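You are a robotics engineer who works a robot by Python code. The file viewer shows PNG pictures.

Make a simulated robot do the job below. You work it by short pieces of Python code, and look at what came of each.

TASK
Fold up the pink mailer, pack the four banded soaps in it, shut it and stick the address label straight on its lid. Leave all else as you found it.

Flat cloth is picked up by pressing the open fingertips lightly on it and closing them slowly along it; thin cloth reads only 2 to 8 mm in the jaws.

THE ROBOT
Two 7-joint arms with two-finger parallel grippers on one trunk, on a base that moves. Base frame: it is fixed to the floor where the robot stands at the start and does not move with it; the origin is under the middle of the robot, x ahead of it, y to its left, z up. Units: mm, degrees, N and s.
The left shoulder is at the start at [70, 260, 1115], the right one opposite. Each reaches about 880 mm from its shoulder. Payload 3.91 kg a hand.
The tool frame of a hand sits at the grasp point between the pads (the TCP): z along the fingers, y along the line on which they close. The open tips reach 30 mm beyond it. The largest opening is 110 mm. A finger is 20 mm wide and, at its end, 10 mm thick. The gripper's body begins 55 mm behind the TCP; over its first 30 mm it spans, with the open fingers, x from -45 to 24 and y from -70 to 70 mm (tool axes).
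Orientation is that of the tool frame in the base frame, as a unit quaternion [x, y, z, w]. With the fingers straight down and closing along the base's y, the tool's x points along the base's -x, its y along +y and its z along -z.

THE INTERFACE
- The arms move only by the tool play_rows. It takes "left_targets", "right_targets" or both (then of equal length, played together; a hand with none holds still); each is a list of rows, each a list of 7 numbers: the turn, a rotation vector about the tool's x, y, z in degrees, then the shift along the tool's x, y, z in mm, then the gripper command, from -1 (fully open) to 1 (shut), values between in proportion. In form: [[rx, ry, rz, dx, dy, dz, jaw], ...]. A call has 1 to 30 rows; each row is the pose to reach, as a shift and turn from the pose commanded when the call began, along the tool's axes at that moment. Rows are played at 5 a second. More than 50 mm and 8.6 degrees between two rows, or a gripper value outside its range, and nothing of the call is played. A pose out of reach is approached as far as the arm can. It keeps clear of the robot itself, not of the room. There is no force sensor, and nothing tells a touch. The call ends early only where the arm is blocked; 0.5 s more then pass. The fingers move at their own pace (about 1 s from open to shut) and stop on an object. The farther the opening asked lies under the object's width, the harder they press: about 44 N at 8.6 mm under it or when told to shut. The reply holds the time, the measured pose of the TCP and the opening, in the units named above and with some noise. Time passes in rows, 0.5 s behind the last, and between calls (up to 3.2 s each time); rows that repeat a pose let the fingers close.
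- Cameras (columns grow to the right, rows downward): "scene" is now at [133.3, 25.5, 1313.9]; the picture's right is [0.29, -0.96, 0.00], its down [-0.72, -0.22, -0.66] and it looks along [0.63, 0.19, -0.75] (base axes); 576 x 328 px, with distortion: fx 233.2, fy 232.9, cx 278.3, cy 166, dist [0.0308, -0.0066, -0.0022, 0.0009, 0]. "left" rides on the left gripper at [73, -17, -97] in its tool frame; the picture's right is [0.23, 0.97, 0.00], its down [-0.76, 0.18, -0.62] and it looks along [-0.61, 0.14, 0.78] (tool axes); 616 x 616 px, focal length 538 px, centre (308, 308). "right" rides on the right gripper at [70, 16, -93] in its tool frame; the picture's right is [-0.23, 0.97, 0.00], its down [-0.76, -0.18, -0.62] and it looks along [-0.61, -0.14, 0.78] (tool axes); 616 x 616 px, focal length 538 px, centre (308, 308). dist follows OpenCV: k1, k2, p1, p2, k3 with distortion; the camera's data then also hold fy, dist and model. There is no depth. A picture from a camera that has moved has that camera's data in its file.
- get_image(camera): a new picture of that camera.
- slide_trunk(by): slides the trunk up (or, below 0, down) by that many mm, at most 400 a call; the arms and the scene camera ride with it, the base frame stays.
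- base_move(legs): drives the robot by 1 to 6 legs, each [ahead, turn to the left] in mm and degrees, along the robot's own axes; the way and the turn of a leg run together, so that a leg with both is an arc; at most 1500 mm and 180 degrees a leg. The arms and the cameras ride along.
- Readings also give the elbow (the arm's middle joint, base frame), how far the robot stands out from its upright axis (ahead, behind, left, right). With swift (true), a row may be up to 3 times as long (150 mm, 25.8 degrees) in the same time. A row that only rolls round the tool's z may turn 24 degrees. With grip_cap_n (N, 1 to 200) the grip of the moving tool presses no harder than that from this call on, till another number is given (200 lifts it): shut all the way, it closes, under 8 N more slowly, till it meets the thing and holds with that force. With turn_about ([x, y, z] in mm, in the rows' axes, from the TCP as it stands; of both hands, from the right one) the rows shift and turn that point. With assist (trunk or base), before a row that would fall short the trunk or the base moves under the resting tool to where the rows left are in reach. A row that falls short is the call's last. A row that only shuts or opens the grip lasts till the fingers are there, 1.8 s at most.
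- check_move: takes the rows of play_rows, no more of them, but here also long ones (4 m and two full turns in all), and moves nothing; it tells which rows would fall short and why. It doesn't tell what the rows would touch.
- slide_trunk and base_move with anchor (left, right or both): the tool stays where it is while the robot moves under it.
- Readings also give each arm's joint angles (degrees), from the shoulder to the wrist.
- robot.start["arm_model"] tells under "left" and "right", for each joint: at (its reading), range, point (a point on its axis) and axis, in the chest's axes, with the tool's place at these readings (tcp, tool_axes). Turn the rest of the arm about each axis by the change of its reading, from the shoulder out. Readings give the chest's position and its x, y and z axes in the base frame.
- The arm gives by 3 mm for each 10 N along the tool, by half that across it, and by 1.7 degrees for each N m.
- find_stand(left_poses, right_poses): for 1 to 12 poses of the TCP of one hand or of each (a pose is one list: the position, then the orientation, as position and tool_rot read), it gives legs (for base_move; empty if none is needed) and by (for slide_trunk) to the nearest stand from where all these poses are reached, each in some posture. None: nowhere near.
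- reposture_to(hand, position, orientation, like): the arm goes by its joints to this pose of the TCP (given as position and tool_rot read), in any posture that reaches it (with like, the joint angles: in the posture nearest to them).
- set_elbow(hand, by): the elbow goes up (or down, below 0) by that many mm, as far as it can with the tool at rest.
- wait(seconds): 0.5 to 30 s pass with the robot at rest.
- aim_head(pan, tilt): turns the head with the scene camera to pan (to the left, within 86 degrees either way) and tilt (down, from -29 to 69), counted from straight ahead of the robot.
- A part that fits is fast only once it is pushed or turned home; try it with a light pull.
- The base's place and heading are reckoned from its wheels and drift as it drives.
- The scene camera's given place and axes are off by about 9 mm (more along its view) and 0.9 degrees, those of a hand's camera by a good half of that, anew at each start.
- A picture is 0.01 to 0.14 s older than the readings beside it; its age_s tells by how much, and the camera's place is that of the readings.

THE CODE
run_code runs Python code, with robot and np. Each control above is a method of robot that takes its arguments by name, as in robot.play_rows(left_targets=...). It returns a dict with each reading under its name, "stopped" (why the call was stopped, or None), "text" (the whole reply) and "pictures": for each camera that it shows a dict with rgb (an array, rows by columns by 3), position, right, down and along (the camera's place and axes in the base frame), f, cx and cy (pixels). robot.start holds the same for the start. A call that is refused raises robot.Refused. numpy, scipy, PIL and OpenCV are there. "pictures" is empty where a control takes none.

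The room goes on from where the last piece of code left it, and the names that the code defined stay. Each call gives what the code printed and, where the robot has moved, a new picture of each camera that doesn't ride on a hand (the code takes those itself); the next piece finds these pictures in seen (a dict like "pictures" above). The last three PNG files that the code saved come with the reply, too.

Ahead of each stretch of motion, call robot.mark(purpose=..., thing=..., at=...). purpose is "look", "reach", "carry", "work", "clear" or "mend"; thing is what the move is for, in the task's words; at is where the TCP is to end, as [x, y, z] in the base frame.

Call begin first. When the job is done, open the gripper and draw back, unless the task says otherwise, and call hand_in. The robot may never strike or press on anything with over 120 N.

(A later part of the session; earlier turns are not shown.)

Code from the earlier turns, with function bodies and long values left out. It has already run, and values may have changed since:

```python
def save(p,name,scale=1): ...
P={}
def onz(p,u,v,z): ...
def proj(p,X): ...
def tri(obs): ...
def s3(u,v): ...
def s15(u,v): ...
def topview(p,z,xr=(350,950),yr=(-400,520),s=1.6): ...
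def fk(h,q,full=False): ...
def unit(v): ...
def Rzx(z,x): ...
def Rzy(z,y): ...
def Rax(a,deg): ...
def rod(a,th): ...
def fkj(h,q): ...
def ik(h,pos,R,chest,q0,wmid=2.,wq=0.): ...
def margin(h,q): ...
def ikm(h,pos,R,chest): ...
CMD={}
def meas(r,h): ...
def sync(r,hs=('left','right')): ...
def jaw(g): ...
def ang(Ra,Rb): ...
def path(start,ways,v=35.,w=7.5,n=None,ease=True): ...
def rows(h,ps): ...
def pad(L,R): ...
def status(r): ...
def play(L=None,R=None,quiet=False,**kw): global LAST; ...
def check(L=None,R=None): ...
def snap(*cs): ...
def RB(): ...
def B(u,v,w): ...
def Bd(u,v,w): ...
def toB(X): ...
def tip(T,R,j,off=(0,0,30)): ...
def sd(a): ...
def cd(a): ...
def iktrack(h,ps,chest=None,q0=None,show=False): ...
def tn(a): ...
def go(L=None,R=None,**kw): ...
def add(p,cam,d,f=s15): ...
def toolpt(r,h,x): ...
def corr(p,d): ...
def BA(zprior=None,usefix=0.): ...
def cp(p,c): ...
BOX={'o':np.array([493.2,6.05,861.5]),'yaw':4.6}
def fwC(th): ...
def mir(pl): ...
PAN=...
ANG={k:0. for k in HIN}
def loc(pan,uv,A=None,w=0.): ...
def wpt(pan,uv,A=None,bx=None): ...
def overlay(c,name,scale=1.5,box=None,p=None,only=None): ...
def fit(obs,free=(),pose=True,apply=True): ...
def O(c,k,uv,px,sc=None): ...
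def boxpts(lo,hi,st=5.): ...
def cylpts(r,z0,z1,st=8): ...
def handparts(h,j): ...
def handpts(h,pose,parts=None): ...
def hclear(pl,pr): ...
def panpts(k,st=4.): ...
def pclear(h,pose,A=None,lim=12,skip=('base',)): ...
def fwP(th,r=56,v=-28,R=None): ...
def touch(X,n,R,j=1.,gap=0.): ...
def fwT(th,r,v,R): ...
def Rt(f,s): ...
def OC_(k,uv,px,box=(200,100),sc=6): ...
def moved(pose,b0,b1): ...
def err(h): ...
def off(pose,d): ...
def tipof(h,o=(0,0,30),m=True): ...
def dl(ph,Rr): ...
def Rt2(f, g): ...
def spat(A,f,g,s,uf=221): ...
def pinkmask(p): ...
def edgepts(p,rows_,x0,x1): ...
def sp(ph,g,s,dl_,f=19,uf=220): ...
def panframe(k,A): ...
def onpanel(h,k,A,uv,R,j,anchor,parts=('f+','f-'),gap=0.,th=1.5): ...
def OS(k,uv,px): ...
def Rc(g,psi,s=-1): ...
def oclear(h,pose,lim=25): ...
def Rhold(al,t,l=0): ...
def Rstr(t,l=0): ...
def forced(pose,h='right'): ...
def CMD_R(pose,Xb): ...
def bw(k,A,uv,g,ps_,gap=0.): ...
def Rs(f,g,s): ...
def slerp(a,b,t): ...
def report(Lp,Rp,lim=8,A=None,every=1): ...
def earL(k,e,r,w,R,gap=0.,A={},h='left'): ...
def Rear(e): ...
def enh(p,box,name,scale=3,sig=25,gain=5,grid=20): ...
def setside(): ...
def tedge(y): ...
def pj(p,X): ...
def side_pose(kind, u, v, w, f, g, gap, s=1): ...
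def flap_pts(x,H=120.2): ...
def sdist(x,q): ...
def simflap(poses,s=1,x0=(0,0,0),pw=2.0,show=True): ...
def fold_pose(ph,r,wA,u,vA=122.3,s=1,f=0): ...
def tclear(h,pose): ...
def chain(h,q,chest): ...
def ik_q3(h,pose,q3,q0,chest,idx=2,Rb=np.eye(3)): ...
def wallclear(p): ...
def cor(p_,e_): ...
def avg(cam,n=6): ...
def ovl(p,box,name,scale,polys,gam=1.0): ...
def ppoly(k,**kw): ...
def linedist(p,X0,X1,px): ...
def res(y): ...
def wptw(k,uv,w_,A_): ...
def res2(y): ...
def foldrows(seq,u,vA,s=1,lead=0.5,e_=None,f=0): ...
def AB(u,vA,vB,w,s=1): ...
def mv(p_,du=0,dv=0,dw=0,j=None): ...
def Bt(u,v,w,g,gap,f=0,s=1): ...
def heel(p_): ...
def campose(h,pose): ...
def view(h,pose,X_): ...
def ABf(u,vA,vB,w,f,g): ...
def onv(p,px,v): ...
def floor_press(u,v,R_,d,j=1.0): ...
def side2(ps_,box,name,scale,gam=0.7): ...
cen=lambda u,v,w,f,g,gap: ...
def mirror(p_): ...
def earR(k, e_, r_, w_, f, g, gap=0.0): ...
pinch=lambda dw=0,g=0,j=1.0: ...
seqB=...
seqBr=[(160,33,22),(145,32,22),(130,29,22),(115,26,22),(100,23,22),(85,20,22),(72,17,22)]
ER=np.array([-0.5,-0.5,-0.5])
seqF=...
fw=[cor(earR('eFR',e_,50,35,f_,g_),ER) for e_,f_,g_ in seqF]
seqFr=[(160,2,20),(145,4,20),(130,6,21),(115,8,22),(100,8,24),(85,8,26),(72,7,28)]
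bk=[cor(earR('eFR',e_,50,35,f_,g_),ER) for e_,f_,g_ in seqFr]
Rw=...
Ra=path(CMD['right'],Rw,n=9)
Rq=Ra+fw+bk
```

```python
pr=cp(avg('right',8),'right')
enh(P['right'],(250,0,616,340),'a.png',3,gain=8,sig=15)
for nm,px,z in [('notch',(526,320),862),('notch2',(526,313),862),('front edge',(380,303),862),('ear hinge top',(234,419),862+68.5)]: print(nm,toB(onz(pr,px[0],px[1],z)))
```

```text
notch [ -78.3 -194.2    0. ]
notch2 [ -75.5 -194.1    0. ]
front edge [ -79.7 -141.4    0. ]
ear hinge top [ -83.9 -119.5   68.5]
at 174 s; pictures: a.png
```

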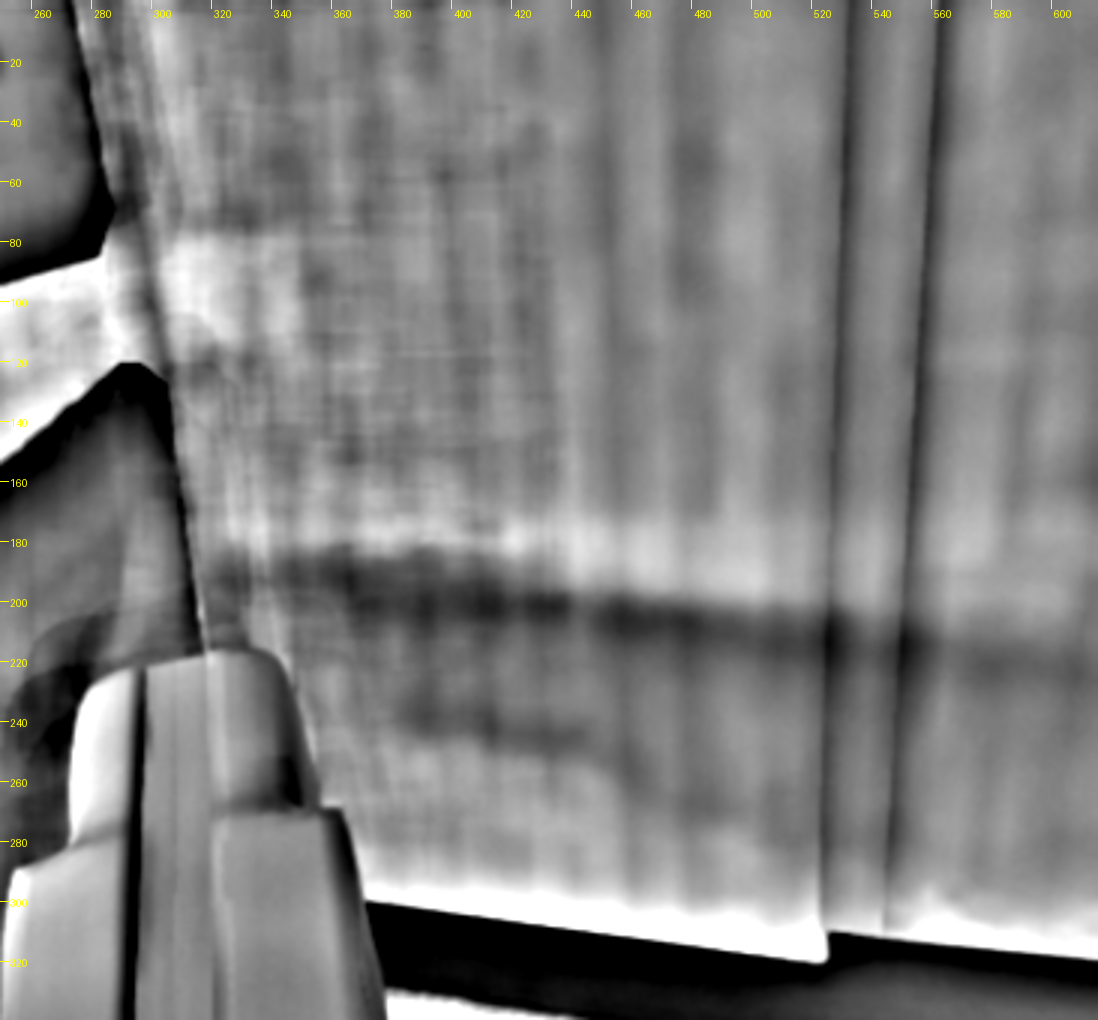

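```python
for nm,px in [('hinge',(301,100)),('hinge',(292,50)),('c1',(532.5,10)),('c1',(527,180)),('c1',(524,290)),('c2',(563,10)),('c2',(553,180)),('c2',(545.5,290)),('front foot',(20,249)),('front foot',(195,273))]: print(nm,toB(onz(pr,px[0],px[1],862)))
```

```text
hinge [  -3.5 -122.2    0. ]
hinge [  11.6 -122.2    0. ]
c1 [  13.7 -192.5    0. ]
c1 [ -29.7 -192.8    0. ]
c1 [ -66.7 -193.2    0. ]
c2 [  12.8 -199.4    0. ]
c2 [ -29.6 -199.7    0. ]
c2 [ -65.9 -199.6    0. ]
front foot [-76.9  90.9   0. ]
front foot [-77.3 -47.9   0. ]
at 174 s; pictures: none, as the robot has not moved
```

```python
BOX['o']=B(0,-1.0,0)
def sp_(kind,u,v,w,f,g,gap): return side_pose(kind,u,v,w,f,g,gap,s=-1)
def BpR(u,v,w,f,g,gap):  # pad corner of inner finger, right side; g>0 leans outward (to the right)
    return tip(B(u,-v,w),Rs(f,abs(g),-1 if g>=0 else 1),jaw(gap),off=(0,-gap/2,30))
lift=[sp_('Bb',6,249,19,12,45,0),sp_('Bb',7,240,42,12,48,0),sp_('Bb',8,220,66,12,52,10),sp_('Bb',9,193,82,13,55,26),sp_('Bb',10,160,92,14,56,44),sp_('Bb',11,122,99,15,56,62),sp_('Bb',12,90,104,16,55,75),sp_('A',13,124,33,17,53,81)]
pth=[lift[0]]+path(lift[0],lift[1:],v=18,w=6)
print('linear'); _=simflap(pth,s=-1,x0=(8,0,0))
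print('soft'); _=simflap(pth[-6:],s=-1,x0=(60,10,5),pw=1.3)
for a in [(68,44,32),(82,42,31),(96,41,30),(110,41,29.5),(124,41,29),(138,41.5,29),(150,42,29)]: print(a,np.round(fold_pose(*a,14,vA=122.3,s=-1)[1:],1))
```

```text
linear
[10.  5.  3.] end [262.  34.] {}
[10.  6.  5.] end [261.  39.] {}
[14.  8.  7.] end [255.  53.] {}
[20. 11. 10.] end [246.  71.] {'Bb': ([230.0, 56.0], 0.3, 2, 49)}
[28. 12. 11.] end [230.  92.] {'Bb': ([215.0, 70.0], -0.0, 2, 43)}
[37. 16. 13.] end [207. 111.] {'Bb': ([195.0, 81.0], -0.0, 2, 37)}
[48. 18. 15.] end [182. 126.] {'Bb': ([176.0, 88.0], -0.0, 2, 31)}
[56. 23. 18.] end [150. 133.] {'Bb': ([157.0, 93.0], -0.0, 2, 29)}
[62. 31. 26.] end [119. 129.] {'Bb': ([138.0, 96.0], -0.0, 2, 32), 'Bp': ([144.0, 88.0], 1.0, 2, 23)}
[47. 49. 45.] end [111. 101.] {'Bp': ([125.0, 91.0], -0.0, 2, 54), 'Ap': ([160.0, 41.0], -0.0, 0, 58)}
[59. 48. 44.] end [ 94. 100.] {'Bp': ([105.0, 95.0], -0.0, 2, 57), 'Ap': ([145.0, 39.0], -0.0, 0, 47)}
[71. 44. 40.] end [ 77. 101.] {'Bp': ([90.0, 96.0], -0.0, 2, 56), 'Ap': ([134.0, 36.0], -0.0, 0, 40)}
[82. 40. 36.] end [ 62. 101.] {'Bp': ([79.0, 95.0], -0.0, 2, 52), 'Ap': ([126.0, 34.0], -0.0, 0, 35)}
[85. 38. 34.] end [ 57. 101.] {'Bp': ([75.0, 95.0], -0.0, 2, 51), 'Ap': ([124.0, 33.0], -0.0, 0, 34)}
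soft
[80.  1.  1.] end [144. 144.] {'Bb': ([138.0, 96.0], -0.0, 2, 22)}
[90.  2.  1.] end [116. 146.] {'Bb': ([119.0, 99.0], -0.0, 2, 24)}
[92. 20. 10.] end [ 79. 135.] {'Bb': ([100.0, 102.0], -0.0, 2, 31), 'Bp': ([105.0, 95.0], 0.7, 2, 22)}
[92. 31. 16.] end [ 60. 120.] {'Bp': ([90.0, 96.0], -0.0, 2, 32)}
[92. 36. 22.] end [ 53. 109.] {'Bp': ([79.0, 95.0], -0.0, 2, 41)}
[92. 37. 23.] end [ 51. 106.] {'Bp': ([75.0, 95.0], -0.0, 2, 43)}
(68, 44, 32) [76.9 52.9]
(82, 42, 31) [70.4 46.7]
(96, 41, 30) [63.8 40.6]
(110, 41, 29.5) [56.7 33.7]
(124, 41, 29) [48.7 27. ]
(138, 41.5, 29) [40.  19.2]
(150, 42, 29) [32.1 12. ]
at 174 s; pictures: none, as the robot has not moved
```

```python
def roll(p_,a,dw=0):
    Rm=Rax(Bd(1,0,0),a); c_=B(0,123,-2); return (c_+Rm@(p_[0]+np.array([0,0,dw])-c_),Rm@p_[1],p_[2])
HL=CMD['left']
ER=np.array([-1.5,0,-0.8])
Rw=[sp_('c',-22,200,44,9,35,0),sp_('c',-5,270,42,11,42,0),sp_('c',5,292,24,12,45,0),sp_('Bb',6,281,19,12,45,0)]
Rq=path(CMD['right'],[cor(w_,ER) for w_ in Rw],v=26,w=6)
n_=len(Rq); ar=[0]*(n_-4)+[-1.5,-3.5,-5.5,-7]
Lq=[roll(HL,a,dw=-a*0.5) for a in ar]
print([np.round(toB(p_[0]+30*p_[1][:,2])).tolist() for p_ in Rq],tclear('right',Rq[-1]),oclear('right',Rq[-1],40))
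ps=cp(P['scene'],'scene'); print('wingnut board',onz(ps,494,249,875),onz(ps,508,284,875))
robot.mark(purpose='reach',thing='right side flap of the pink mailer',at=[float(a) for a in Rq[-1][0]])
r=go(L=Lq,R=Rq)
avg('right',2); save(P['right'],'right.png',1.5)
```

```text
[[-33.0, -148.0, 40.0], [-28.0, -169.0, 43.0], [-23.0, -192.0, 44.0], [-17.0, -215.0, 45.0], [-12.0, -239.0, 45.0], [-6.0, -262.0, 44.0], [1.0, -283.0, 37.0], [8.0, -292.0, 21.0], [9.0, -288.0, 13.0]] {'f+': 6, 'f-': 13, 'body': 16, 'cam': 87, 'wrist': 96} {}
wingnut board [ 555.  -463.2  875. ] [ 465.8 -470.   875. ]
every row is in reach
left at [501.1 138.1 914.2] err [0.3 0.5 3. ] aerr 0.3 gap 8.6 q [  86.   21. -119.  111.  -55.  -39.    1.]
right at [ 533.2 -294.6  895.9] err [-1.2 -0.6  0.3] aerr 0.3 gap 0.0 q [  74.   51. -112.   82.  -23.   30.  -61.]
chest [-0.9, -0.7, 1314.9] t 176.9 stopped None
at 177 s; pictures: scene, right.png
```

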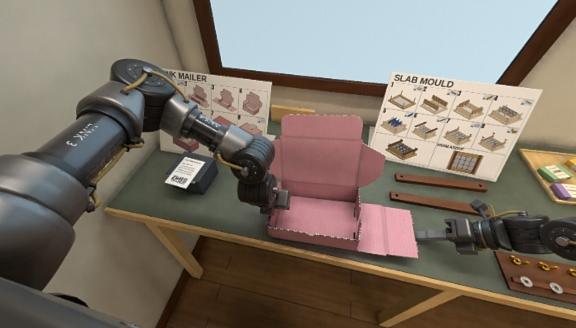

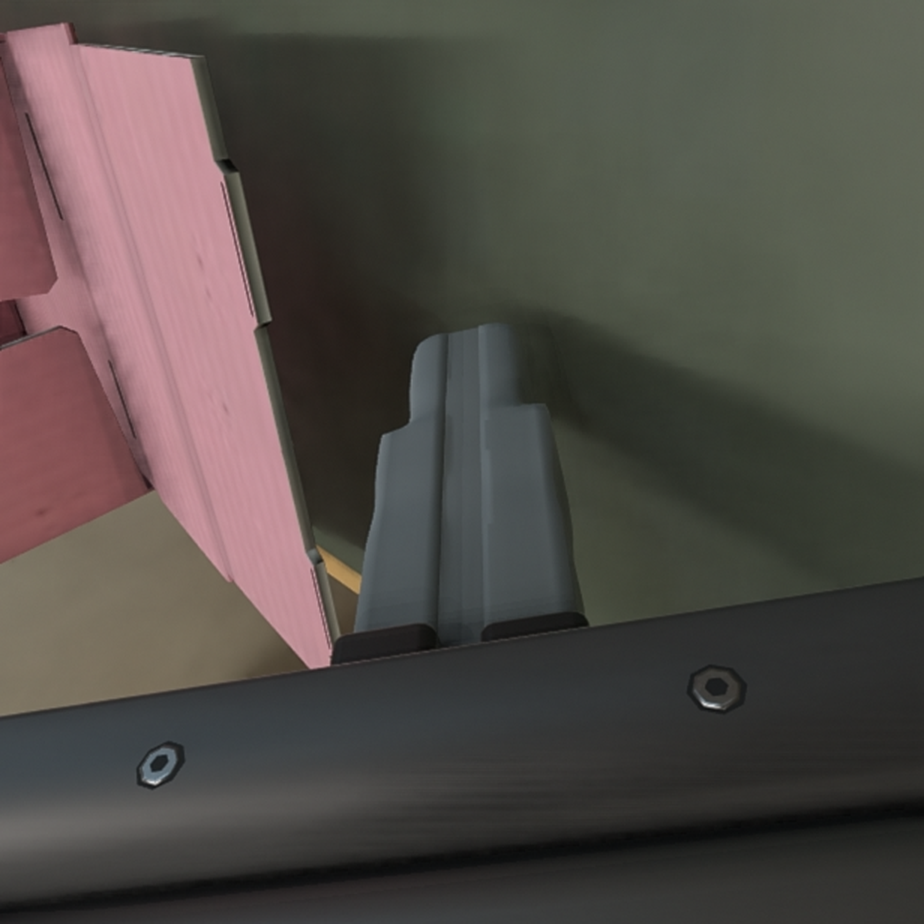

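```python
ER=np.array([-1.5,-0.3,0.0])
lift=[sp_('Bb',6,262,20,12,45,0),sp_('Bb',6,246,25,12,46,0),sp_('Bb',7,236,44,12,48,0),sp_('Bb',8,219,66,12,52,10),sp_('Bb',9,193,82,13,55,26),sp_('Bb',10,160,92,14,56,44),sp_('Bb',11,122,99,15,56,62),sp_('Bb',12,92,103,16,55,74),sp_('A',13,124,33,17,53,78)]
Ra=path(CMD['right'],[cor(w_,ER) for w_ in lift],v=19,w=6,ease=False)
Rb=foldrows([(80,42,31),(92,41,30)],14,122.6,s=-1,lead=0.4,e_=ER,f=18)
Rq=Ra+Rb
ar=[-7,-7,-6.5,-5,-3.3,-1.6,0,0.7]; ar+=[0.7]*(len(Rq)-len(ar))
Lq=[roll(HL,a,dw=max(0,-a*0.5)) for a in ar]
print([(np.round(toB(p_[0]+p_[1]@np.array([0,-(1-p_[2])*27.5-10,30]))).tolist(),round((1-p_[2])*55)) for p_ in Rq])
print([pclear('right',p_,lim=12,skip=('base','oR','tR','iR','eFR','eBR')) for p_ in Rq[-6:]])
robot.mark(purpose='work',thing='right side flap of the pink mailer',at=[float(a) for a in Rq[-1][0]])
r=go(L=Lq,R=Rq)
gp=r['right_finger_gap']; print('A',tipof('right',(0,gp/2,30)),'B',tipof('right',(0,-gp/2,30)))
ps=cp(avg('scene',6),'scene'); pr=cp(avg('right',3),'right')
ovl(ps,(310,175,400,265),'a.png',10,[],gam=0.7)
A_=dict(ANG); A_.update(oR=90,tR=45,iR=45)
ovl(pr,(0,0,616,460),'b.png',2,[([wptw(k,uv,-1,A_) for uv in PAN[k]],'cyan') for k in('oR','tR','iR')],gam=0.7)
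```

```text
[(np.float64(71.5), np.float64(47.6)), (np.float64(66.0), np.float64(42.5))]
[([8.0, -263.0, 20.0], 0), ([8.0, -246.0, 25.0], 0), ([8.0, -237.0, 42.0], 0), ([9.0, -224.0, 61.0], 7), ([10.0, -205.0, 76.0], 19), ([11.0, -184.0, 85.0], 31), ([11.0, -163.0, 91.0], 42), ([12.0, -142.0, 95.0], 52), ([13.0, -122.0, 99.0], 62), ([13.0, -101.0, 102.0], 70), ([11.0, -84.0, 103.0], 75), ([-6.0, -71.0, 100.0], 78), ([-3.0, -68.0, 87.0], 69), ([-0.0, -66.0, 79.0], 66)]
[{}, {}, {}, {}, {}, {}]
every row is in reach
left at [500.5 131.8 914.4] err [-0.8  1.   7.1] aerr 0.4 gap 8.6 q [  87.   14. -120.  108.  -65.  -36.    8.]
right at [ 514.4 -103.   936.8] err [-2.   0.8  2.6] aerr 0.3 gap 66.0 q [  75.   39. -108.  102.  -21.   -2.  -47.]
chest [-2.5, 0.3, 1313.8] t 180.2 stopped None
A [  13.6 -121.3   32.5] B [ -0.  -72.8  75.1]
at 181 s; pictures: scene, a.png, b.png
```

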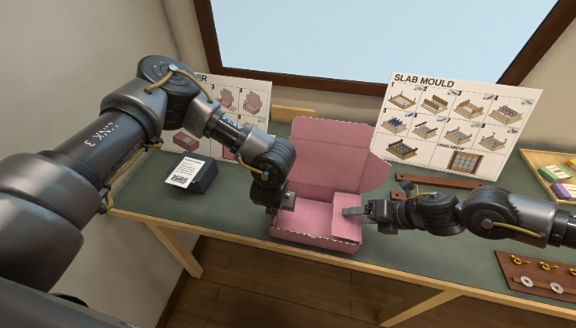

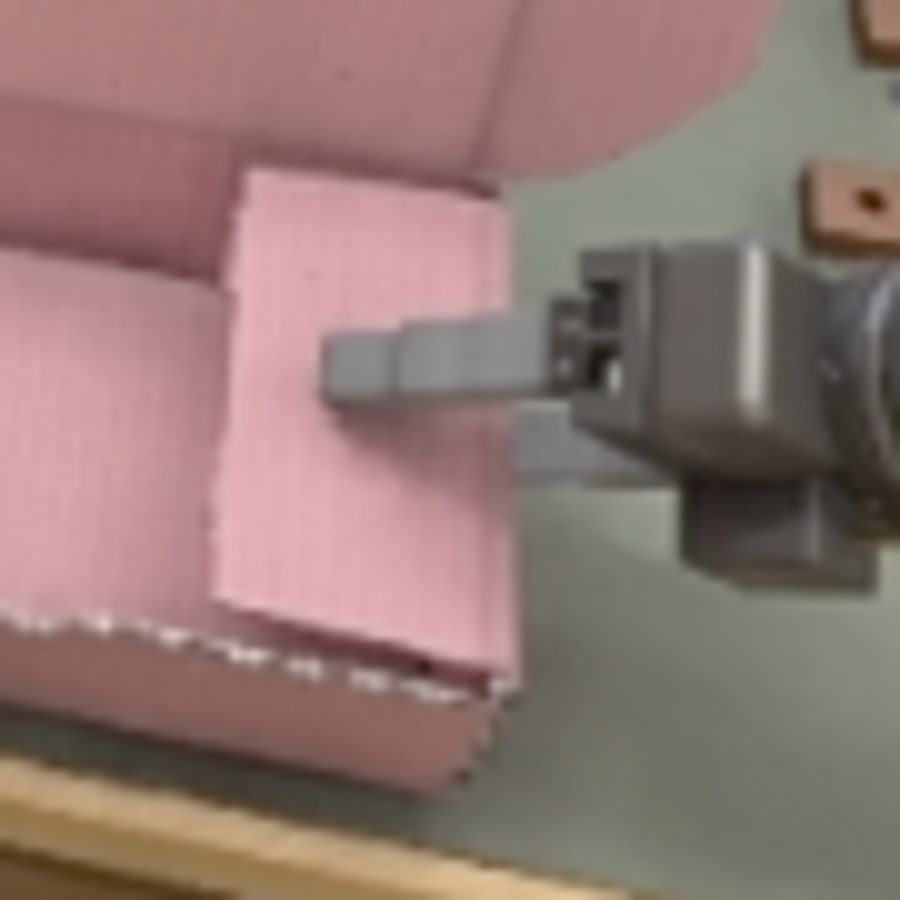

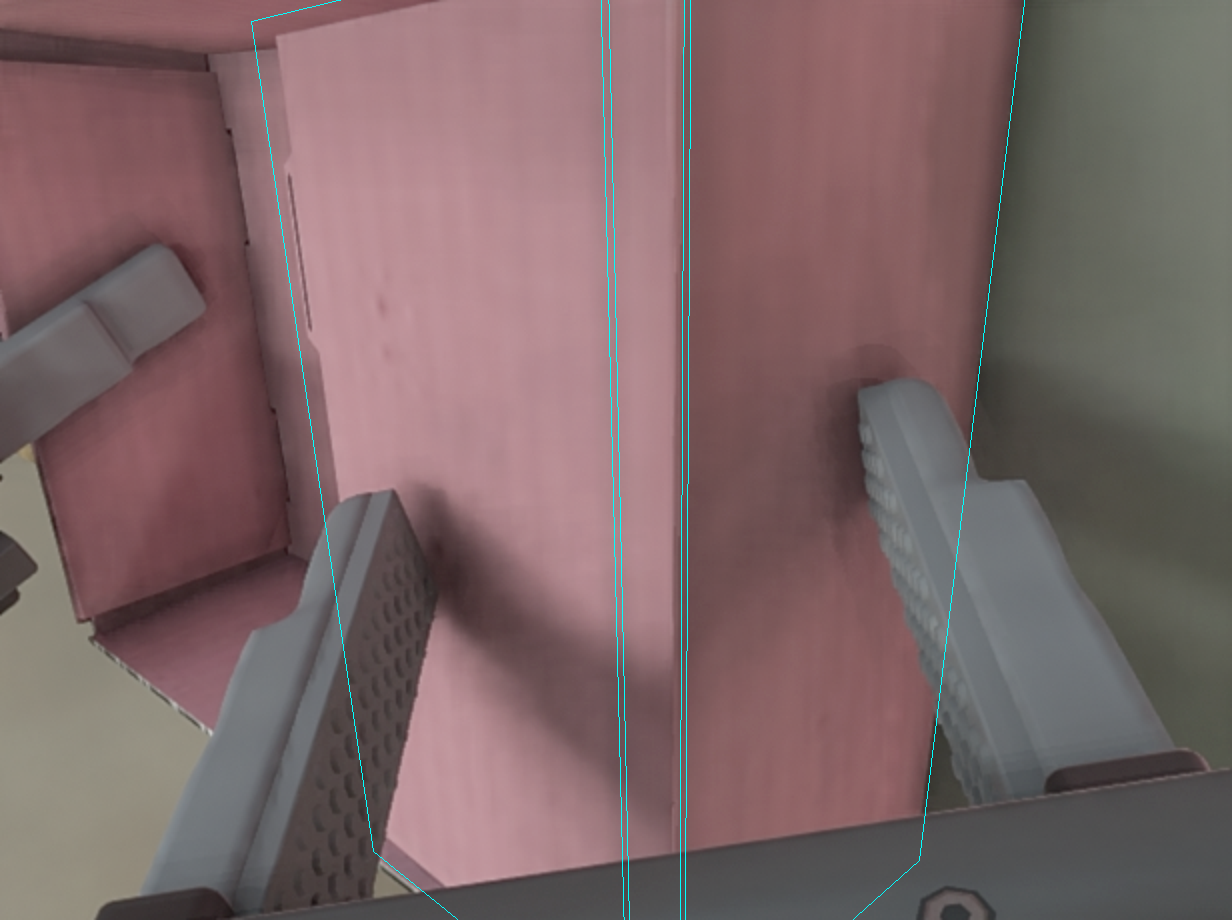

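```python
ER=np.array([-1.8,0.5,2.0])
Rq=[]
gs=[]
for (ph,r_,wA),u_,f_ in zip([(104,41,30),(116,41,29.5),(128,41,29),(139,41.3,29),(149,42,29)],[14,14,14,14,14.5],[18,18.5,19,20,21]):
    p_,g_,a_=fold_pose(ph,r_,wA,u_,vA=122.3,s=-1,f=f_); Rq.append(cor(p_,ER)); gs.append(g_)
for a in [(14,96,30,22,7,27),(16,102,27.5,23.5,1,27),(18,107,25,25,-5,27),(20,111.5,23,26.5,-10,27),(21,115,22,27,-12,27),(21,116.5,22,27,-12,27)]:
    Rq.append(cor(BpR(*a),ER*[1,1,0.5])); gs.append(27)
gl=[gs[i]+0.4*(gs[i+1]-gs[i]) for i in range(len(gs)-1)]+[27]
Rq=[(p_[0],p_[1],jaw(g_)) for p_,g_ in zip(Rq,gl)]
print(np.round(gl,1))
for p_ in Rq: print(np.round(toB(p_[0]+p_[1]@np.array([0,-(1-p_[2])*27.5,30]))),np.round(heel(p_)),pclear('right',p_,lim=12,skip=('base','oR','tR','iR','eFR','eBR')),round(hclear(CMD['left'],p_)[0]))
```

```text
[57.1 50.4 43.5 36.7 30.5 27.  27.  27.  27.  27.  27. ]
[  5. -76.  61.] [ -54. -149.   96.] {} 119
[  7. -78.  53.] [ -54. -143.   95.] {} 123
[ 10. -82.  45.] [ -55. -138.   94.] {} 120
[ 12. -87.  39.] [ -56. -132.   93.] {} 112
[ 14. -92.  33.] [ -57. -125.   92.] {} 103
[ 16. -97.  29.] [ -57. -120.   89.] {} 97
[  18. -103.   26.] [ -57. -118.   86.] {} 94
[  20. -108.   24.] [ -57. -114.   83.] {} 87
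[  22. -112.   22.] [ -57. -111.   79.] {} 82
[  23. -116.   21.] [ -56. -111.   77.] {} 81
[  23. -117.   21.] [ -56. -113.   77.] {} 83
at 181 s; pictures: none, as the robot has not moved
```

```python
robot.mark(purpose='work',thing='right side flap of the pink mailer',at=[float(a) for a in Rq[-1][0]])
r=go(R=Rq)
gp=r['right_finger_gap']; print('B',tipof('right',(0,-gp/2,30)),'heel',tipof('right',(-45,0,-55)))
ps=cp(avg('scene',6),'scene'); pr=cp(avg('right',3),'right')
ovl(ps,(310,175,400,265),'a.png',10,[],gam=0.7)
A_=dict(ANG); A_.update(oR=90,tR=90,iR=90)
ovl(pr,(0,0,616,460),'b.png',2,[([wptw(k,uv,-1,A_) for uv in PAN[k]],'cyan') for k in('oR','tR','base')],gam=0.7)
```

```text
every row is in reach
left at [501.4 129.2 912. ] err [ 0.1 -1.6  4.7] aerr 0.9 gap 8.6 q [  87.   13. -120.  108.  -65.  -36.    9.]
right at [ 517.2 -100.   918.9] err [-6.   9.1  7.3] aerr 2.1 gap 28.9 q [  88.    3. -122.  101.  -71.  -34.    9.]
chest [-3.0, 0.5, 1314.0] t 183.4 stopped None
B [  17.6 -105.6   28.4] heel [ -61.7 -104.8   84.7]
at 183 s; pictures: scene, a.png, b.png
```

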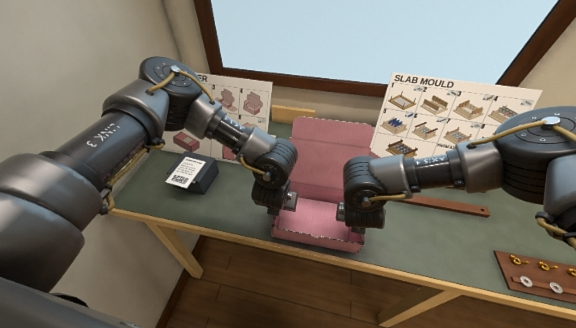

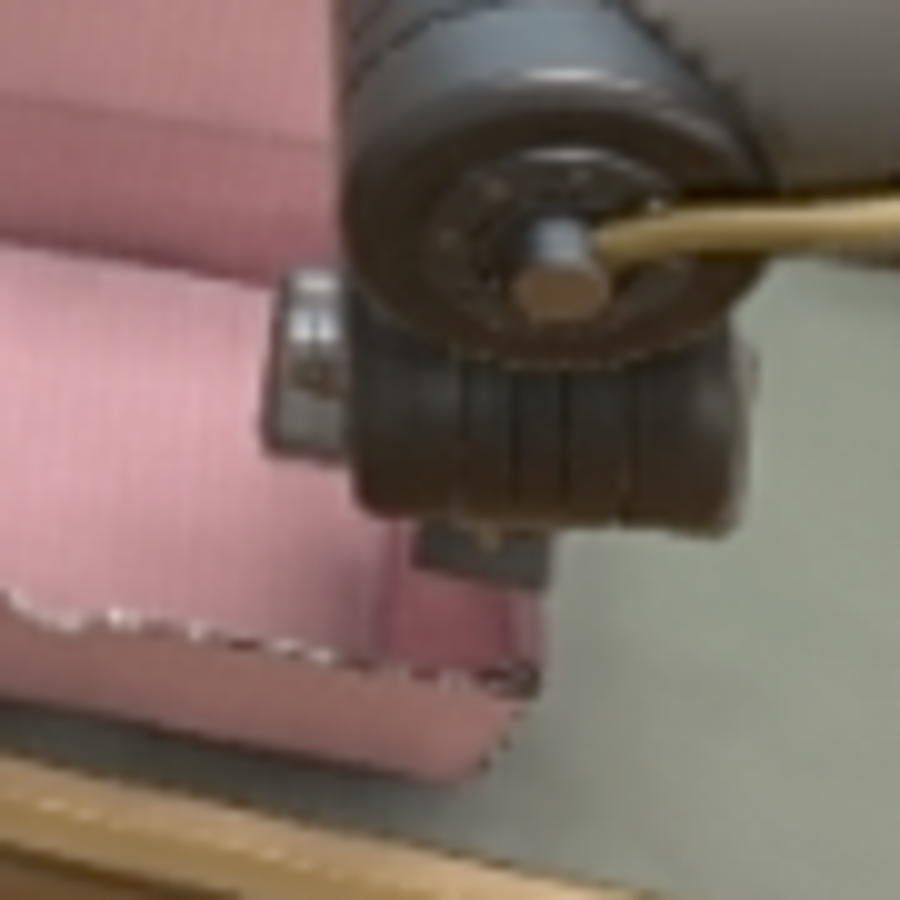

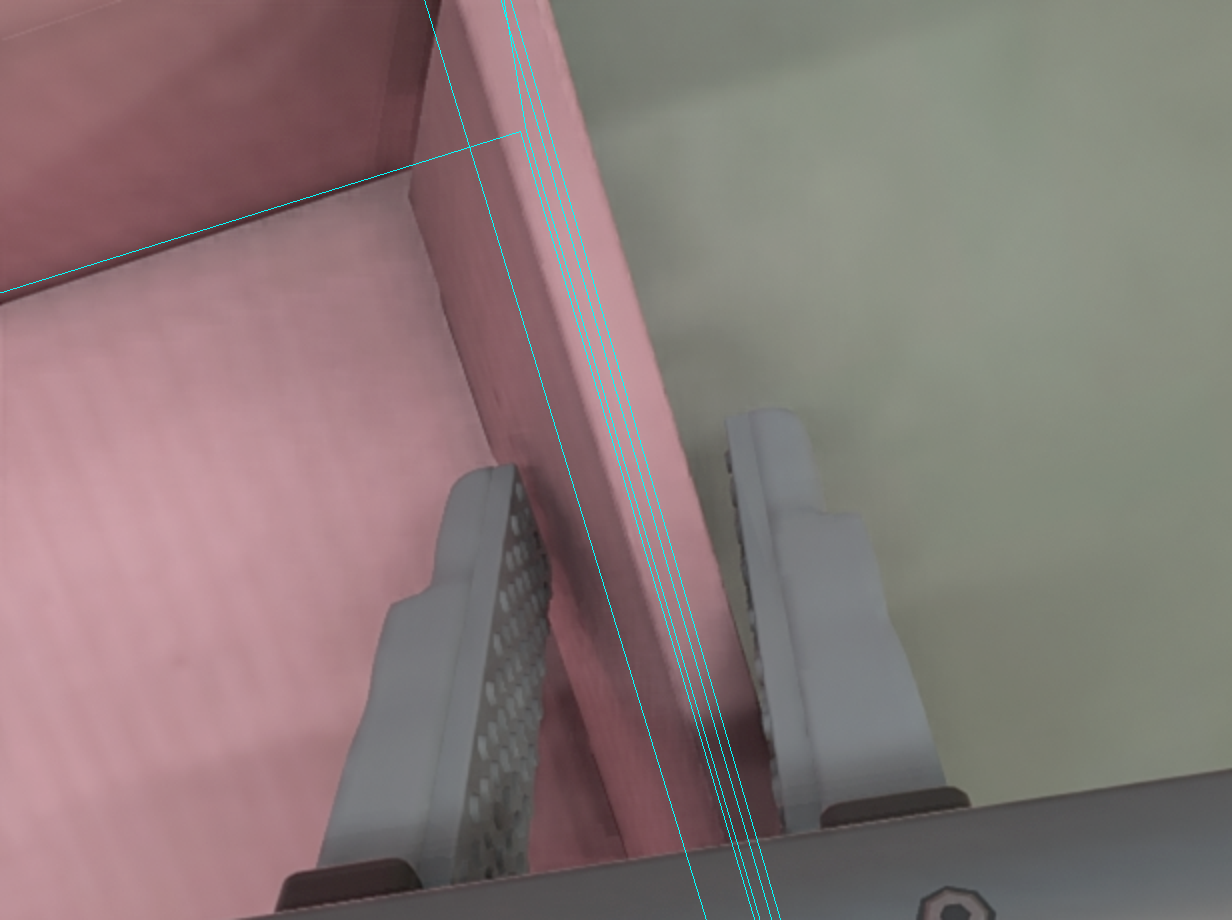

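```python
ER=np.array([-1.8,0.5,0.5])
Rq=[cor(BpR(*a),ER) for a in [(19,112,27,27,-12,27),(18,111,31,27,-12,27),(18,112,32,27,-12,27),(18,113.5,32,27,-12,27),(18,113.5,32,27,-12,27)]]
robot.mark(purpose='mend',thing='right side flap of the pink mailer',at=[float(a) for a in Rq[-1][0]])
r=go(R=Rq)
gp=r['right_finger_gap']; print('B',tipof('right',(0,-gp/2,30)),'heel',tipof('right',(-45,0,-55)))
ps=cp(avg('scene',3),'scene'); pr=cp(avg('right',1),'right')
ovl(ps,(310,175,400,265),'a.png',10,[],gam=0.7)
ovl(pr,(0,0,616,460),'b.png',2,[([wptw(k,uv,-1,A_) for uv in PAN[k]],'cyan') for k in('oR','tR','base')],gam=0.7)
```

```text
every row is in reach
left at [501.3 128.9 914.1] err [-0.  -1.9  6.8] aerr 1.1 gap 8.6 q [  87.   13. -120.  108.  -65.  -36.    9.]
right at [ 517.8 -101.8  922.3] err [-2.1  4.5  0.2] aerr 0.9 gap 27.6 q [  89.    2. -123.  102.  -73.  -33.   12.]
chest [-0.6, 0.8, 1310.7] t 184.5 stopped None
B [  18.  -108.7   31.7] heel [ -61.2 -105.7   87.9]
at 185 s; pictures: scene, a.png, b.png
```

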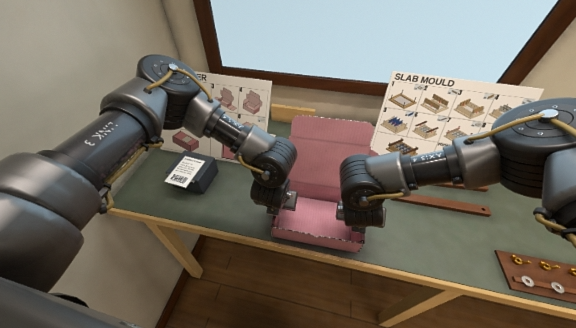

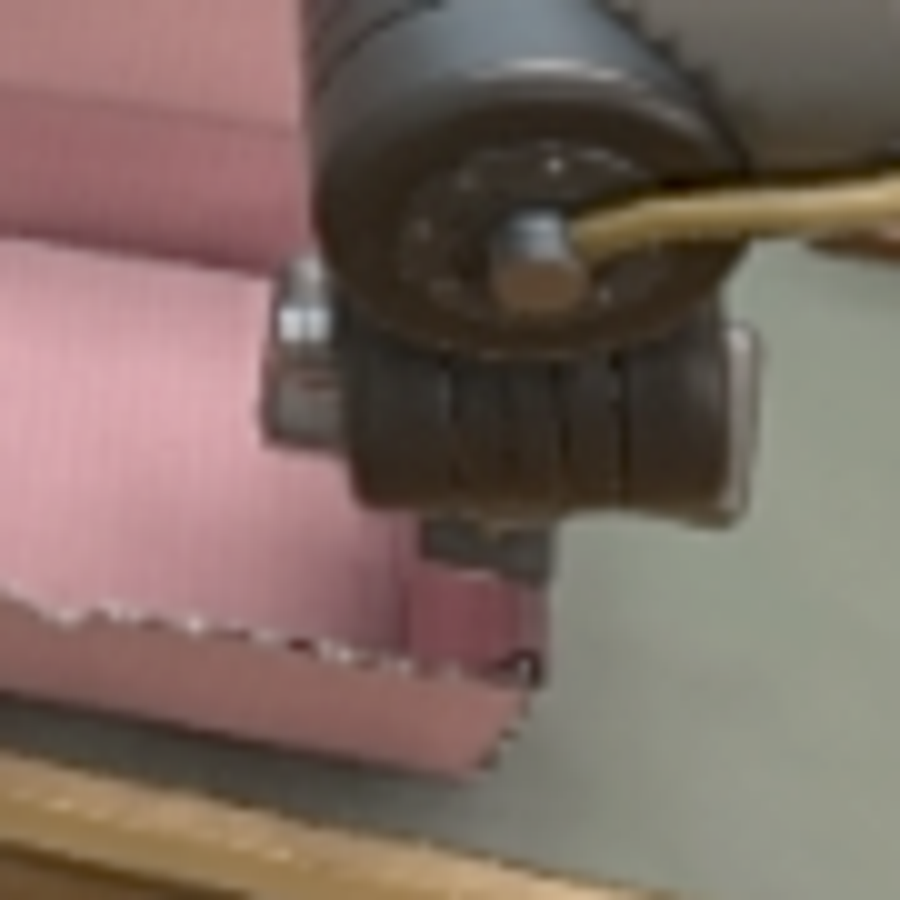

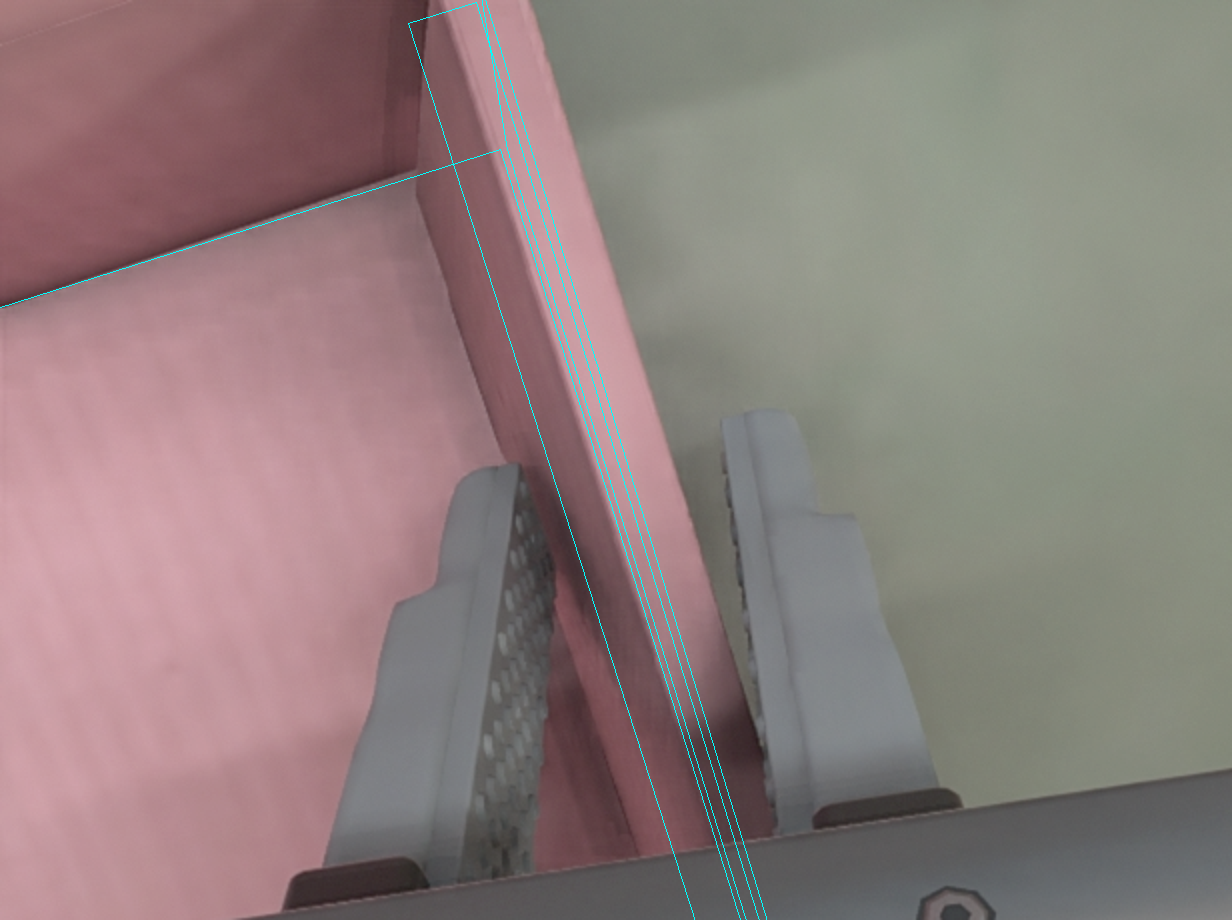

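```python
cenR=lambda u,v,w,f,g,gap: tip(B(u,-v,w),Rs(f,abs(g),-1 if g>=0 else 1),jaw(gap))
c0=CMD['right']; print(toB(c0[0]+30*c0[1][:,2]))
Rq=[cor(cenR(*a),ER) for a in [(17,125.5,34,27,-11,21),(17,124.5,33.5,27,-10,14),(17,124,33,27,-10,7),(17,124,33,27,-10,7),(17,124,33,27,-10,7)]]
robot.mark(purpose='work',thing='right inner wall of the pink mailer: press it out against the ears',at=[float(a) for a in Rq[-1][0]])
r=go(R=Rq)
gp=r['right_finger_gap']; print('B',tipof('right',(0,-gp/2,30)),'heel',tipof('right',(-45,0,-55)))
ps=cp(avg('scene',3),'scene'); pr=cp(avg('right',1),'right')
ovl(ps,(310,175,400,265),'a.png',10,[],gam=0.7)
ovl(pr,(0,0,616,460),'b.png',2,[([wptw(k,uv,-1,A_) for uv in PAN[k]],'cyan') for k in('oR','tR','base')],gam=0.7)
```

```text
[  18.5 -127.3   34. ]
every row is in reach
left at [502.7 129.6 913.1] err [ 1.4 -1.2  5.8] aerr 0.7 gap 8.6 q [  87.   14. -120.  108.  -65.  -36.    9.]
right at [ 517.4 -103.7  923. ] err [-2.6  0.9  2.2] aerr 2.4 gap 13.8 q [  89.    5. -122.  104.  -69.  -34.    8.]
chest [-2.1, -0.5, 1311.5] t 185.8 stopped None
B [  16.9 -115.5   33.8] heel [ -62.2 -111.4   88.8]
at 186 s; pictures: scene, a.png, b.png
```

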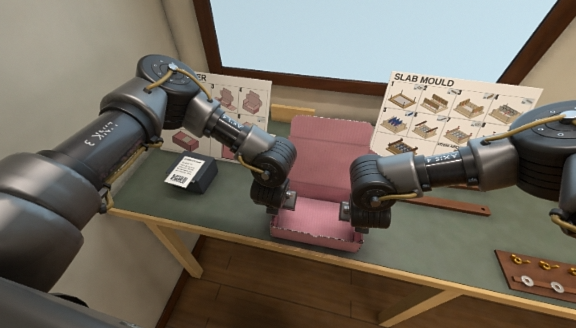

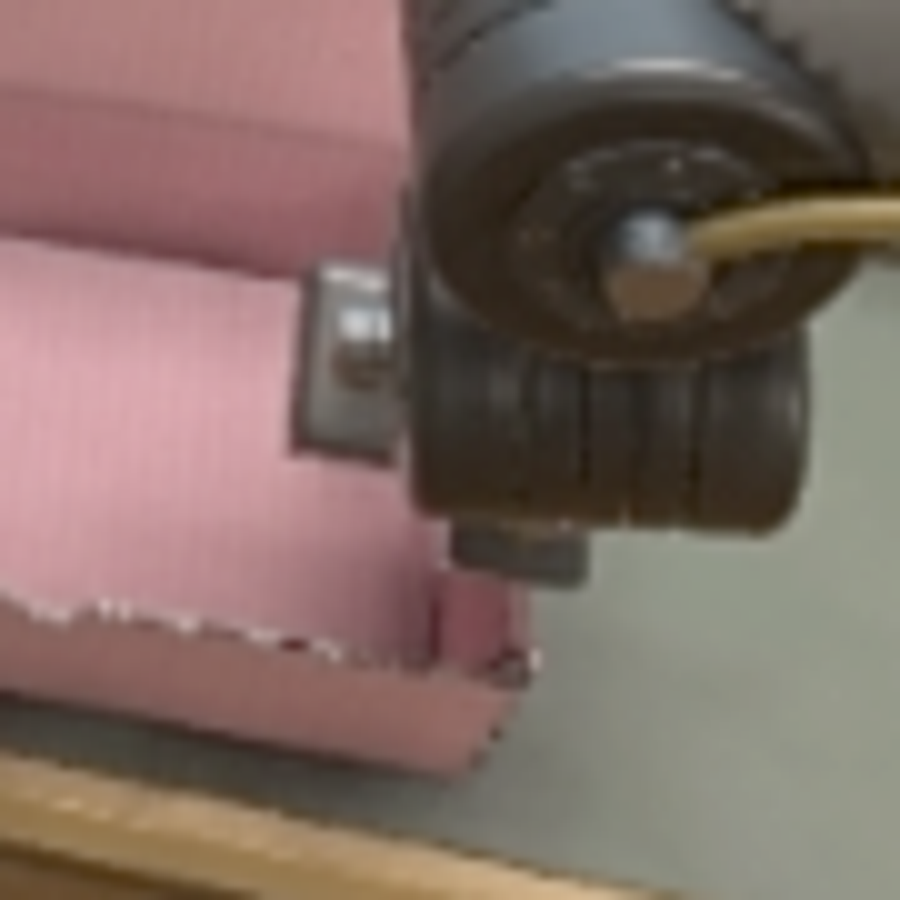

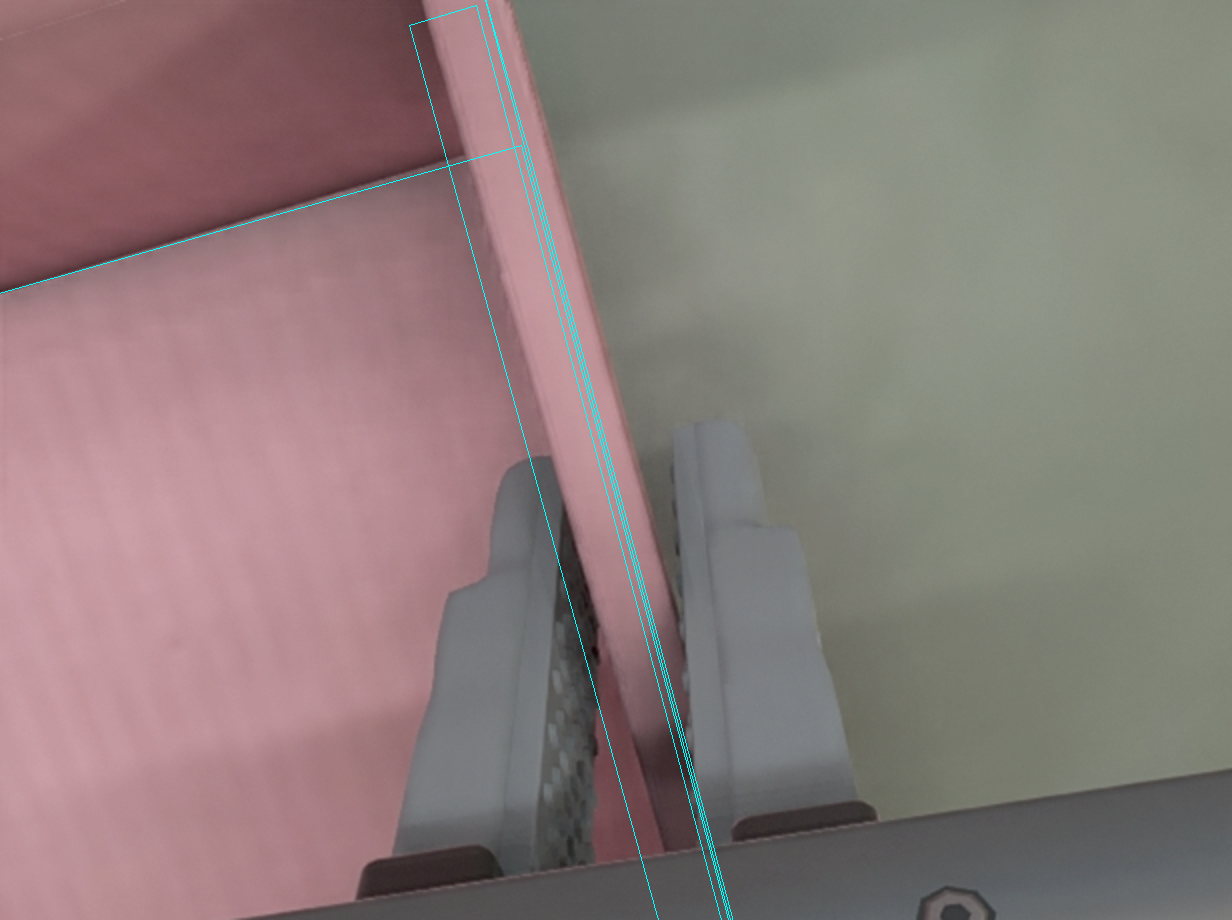

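```python
ER=np.array([-1.5,0,1.5])
seq=[(18,119.5,32,27,-11,14),(19,119.5,29,27,-12,21),(20,119,24,27,-12,27),(21,119,18,27,-12,27),(21,119,12,27,-12,27),(21,119,7,28,-12,27),(21.5,119.5,4,30,-12,27),(22,120,1.5,32,-12,27),(23,120,0,33,-12,27),(23,120,0,33,-12,27)]
Rq=[cor(BpR(*a),ER) for a in seq]
robot.mark(purpose='work',thing='right side wall of the pink mailer: press the inner wall out and its top down',at=[float(a) for a in Rq[-1][0]])
r=go(R=Rq)
gp=r['right_finger_gap']; print('B',tipof('right',(0,-gp/2,30)),'heel',tipof('right',(-45,0,-55)))
ps=cp(avg('scene',3),'scene'); pr=cp(avg('right',2),'right')
ovl(ps,(310,175,400,265),'a.png',10,[],gam=0.7)
ovl(pr,(0,0,616,460),'b.png',2,[],gam=0.7)
```

```text
every row is in reach
left at [502.5 129.4 913.2] err [ 1.2 -1.4  5.9] aerr 0.8 gap 8.6 q [  87.   13. -120.  108.  -65.  -36.    9.]
right at [ 522.8 -107.   902.2] err [ 0.6  5.1 14.7] aerr 4.1 gap 28.0 q [  86.    2. -124.  100.  -71.  -37.   10.]
chest [-2.2, 1.2, 1311.8] t 188.1 stopped None
B [  23.6 -114.1   12.1] heel [ -57.6 -111.3   65.6]
at 188 s; pictures: scene, a.png, b.png
```

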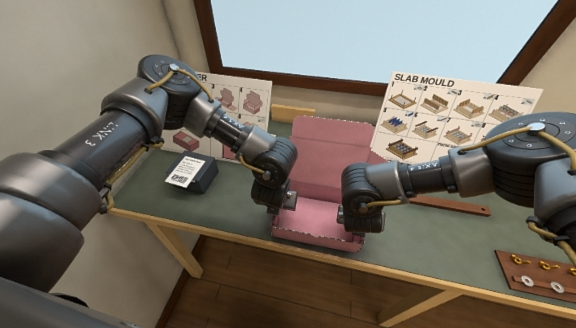

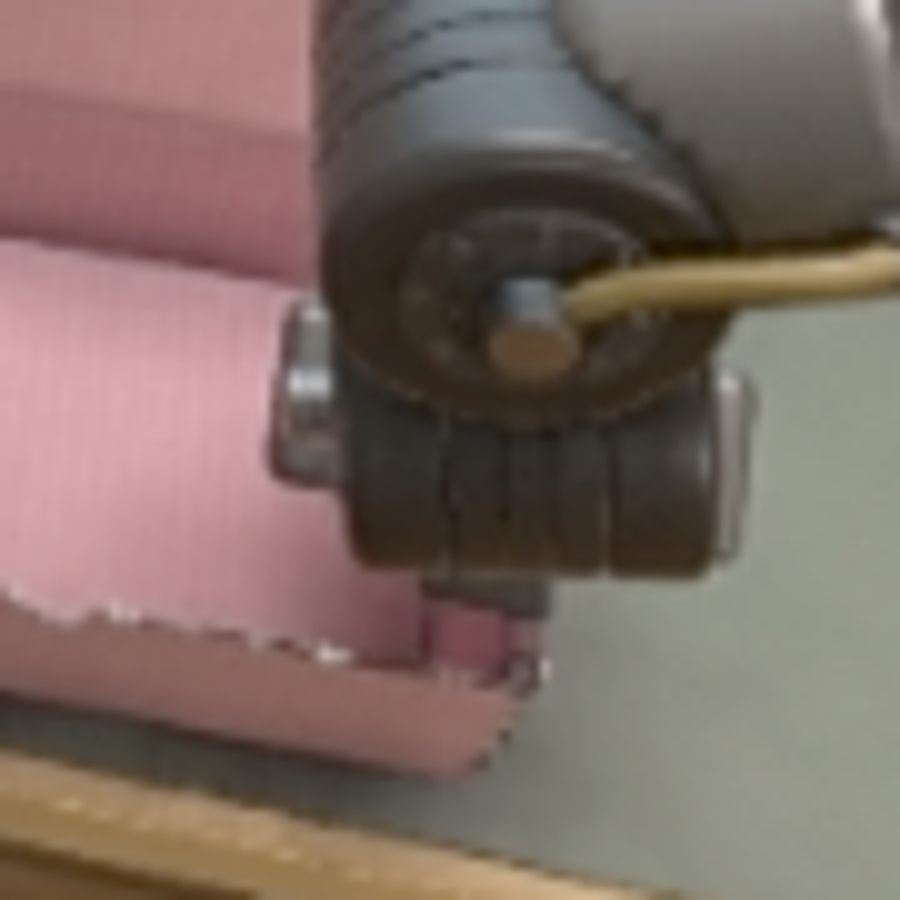

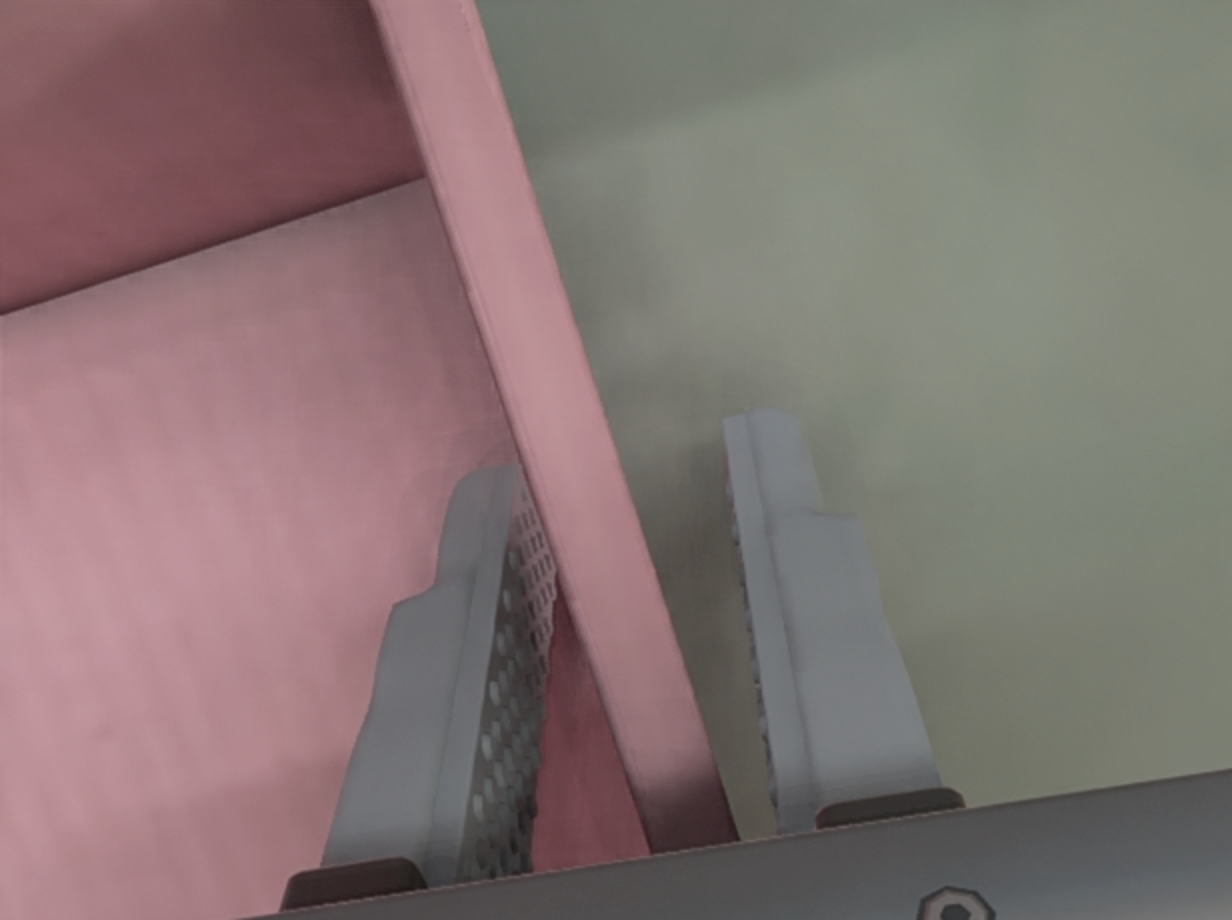

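```python
Rq=[cor(BpR(23.5,120.5,-1,34,-12,27),ER),cor(BpR(24,120.5,-1.5,34.5,-12,27),ER)]
robot.mark(purpose='work',thing='right side wall of the pink mailer: press the inner wall out and its top down',at=[float(a) for a in Rq[-1][0]])
r=go(R=Rq)
gp=r['right_finger_gap']; print('B',tipof('right',(0,-gp/2,30)),'heel',tipof('right',(-45,0,-55)))
if not r['stopped']:
    c0=CMD['right']
    Rq=[mv(c0,dv=3,j=jaw(35))]+[cor(cenR(*a),ER) for a in [(22,128,7,32,-12,41),(22,126,13,30,-12,45),(21,124,20,28,-11,45),(20,120,27,26,-10,45)]]
    robot.mark(purpose='work',thing='right side wall of the pink mailer: check that the tabs hold',at=[float(a) for a in Rq[-1][0]])
    r=go(R=Rq)
    gp=r['right_finger_gap']; print('B',tipof('right',(0,-gp/2,30)),'heel',tipof('right',(-45,0,-55)))
ps=cp(avg('scene',3),'scene'); pr=cp(avg('right',3),'right')
ovl(ps,(310,175,400,265),'a.png',10,[],gam=0.7)
ovl(pr,(0,0,616,460),'b.png',2,[],gam=0.7)
```

```text
every row is in reach
left at [502.5 129.4 913.2] err [ 1.2 -1.4  5.9] aerr 0.8 gap 8.6 q [  87.   13. -120.  108.  -65.  -36.    9.]
right at [ 522.9 -106.8  902.2] err [ 0.3  5.8 16.7] aerr 4.7 gap 28.0 q [  86.    2. -125.  100.  -71.  -38.   10.]
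chest [-2.2, 1.2, 1311.8] t 189.0 stopped None
B [  24.1 -113.9   12.3] heel [ -57.8 -111.3   64.6]
every row is in reach
left at [502.5 129.5 913.1] err [ 1.2 -1.3  5.8] aerr 0.7 gap 8.6 q [  87.   13. -120.  108.  -65.  -36.    9.]
right at [ 520.5 -101.   914. ] err [-2.3 -1.1 -0.1] aerr 0.1 gap 45.0 q [  88.    3. -122.  100.  -71.  -33.    8.]
chest [-1.0, -0.5, 1311.2] t 191.0 stopped None
B [ 20.9 -98.9  22. ] heel [ -58.1 -106.4   80.9]
at 191 s; pictures: scene, a.png, b.png
```

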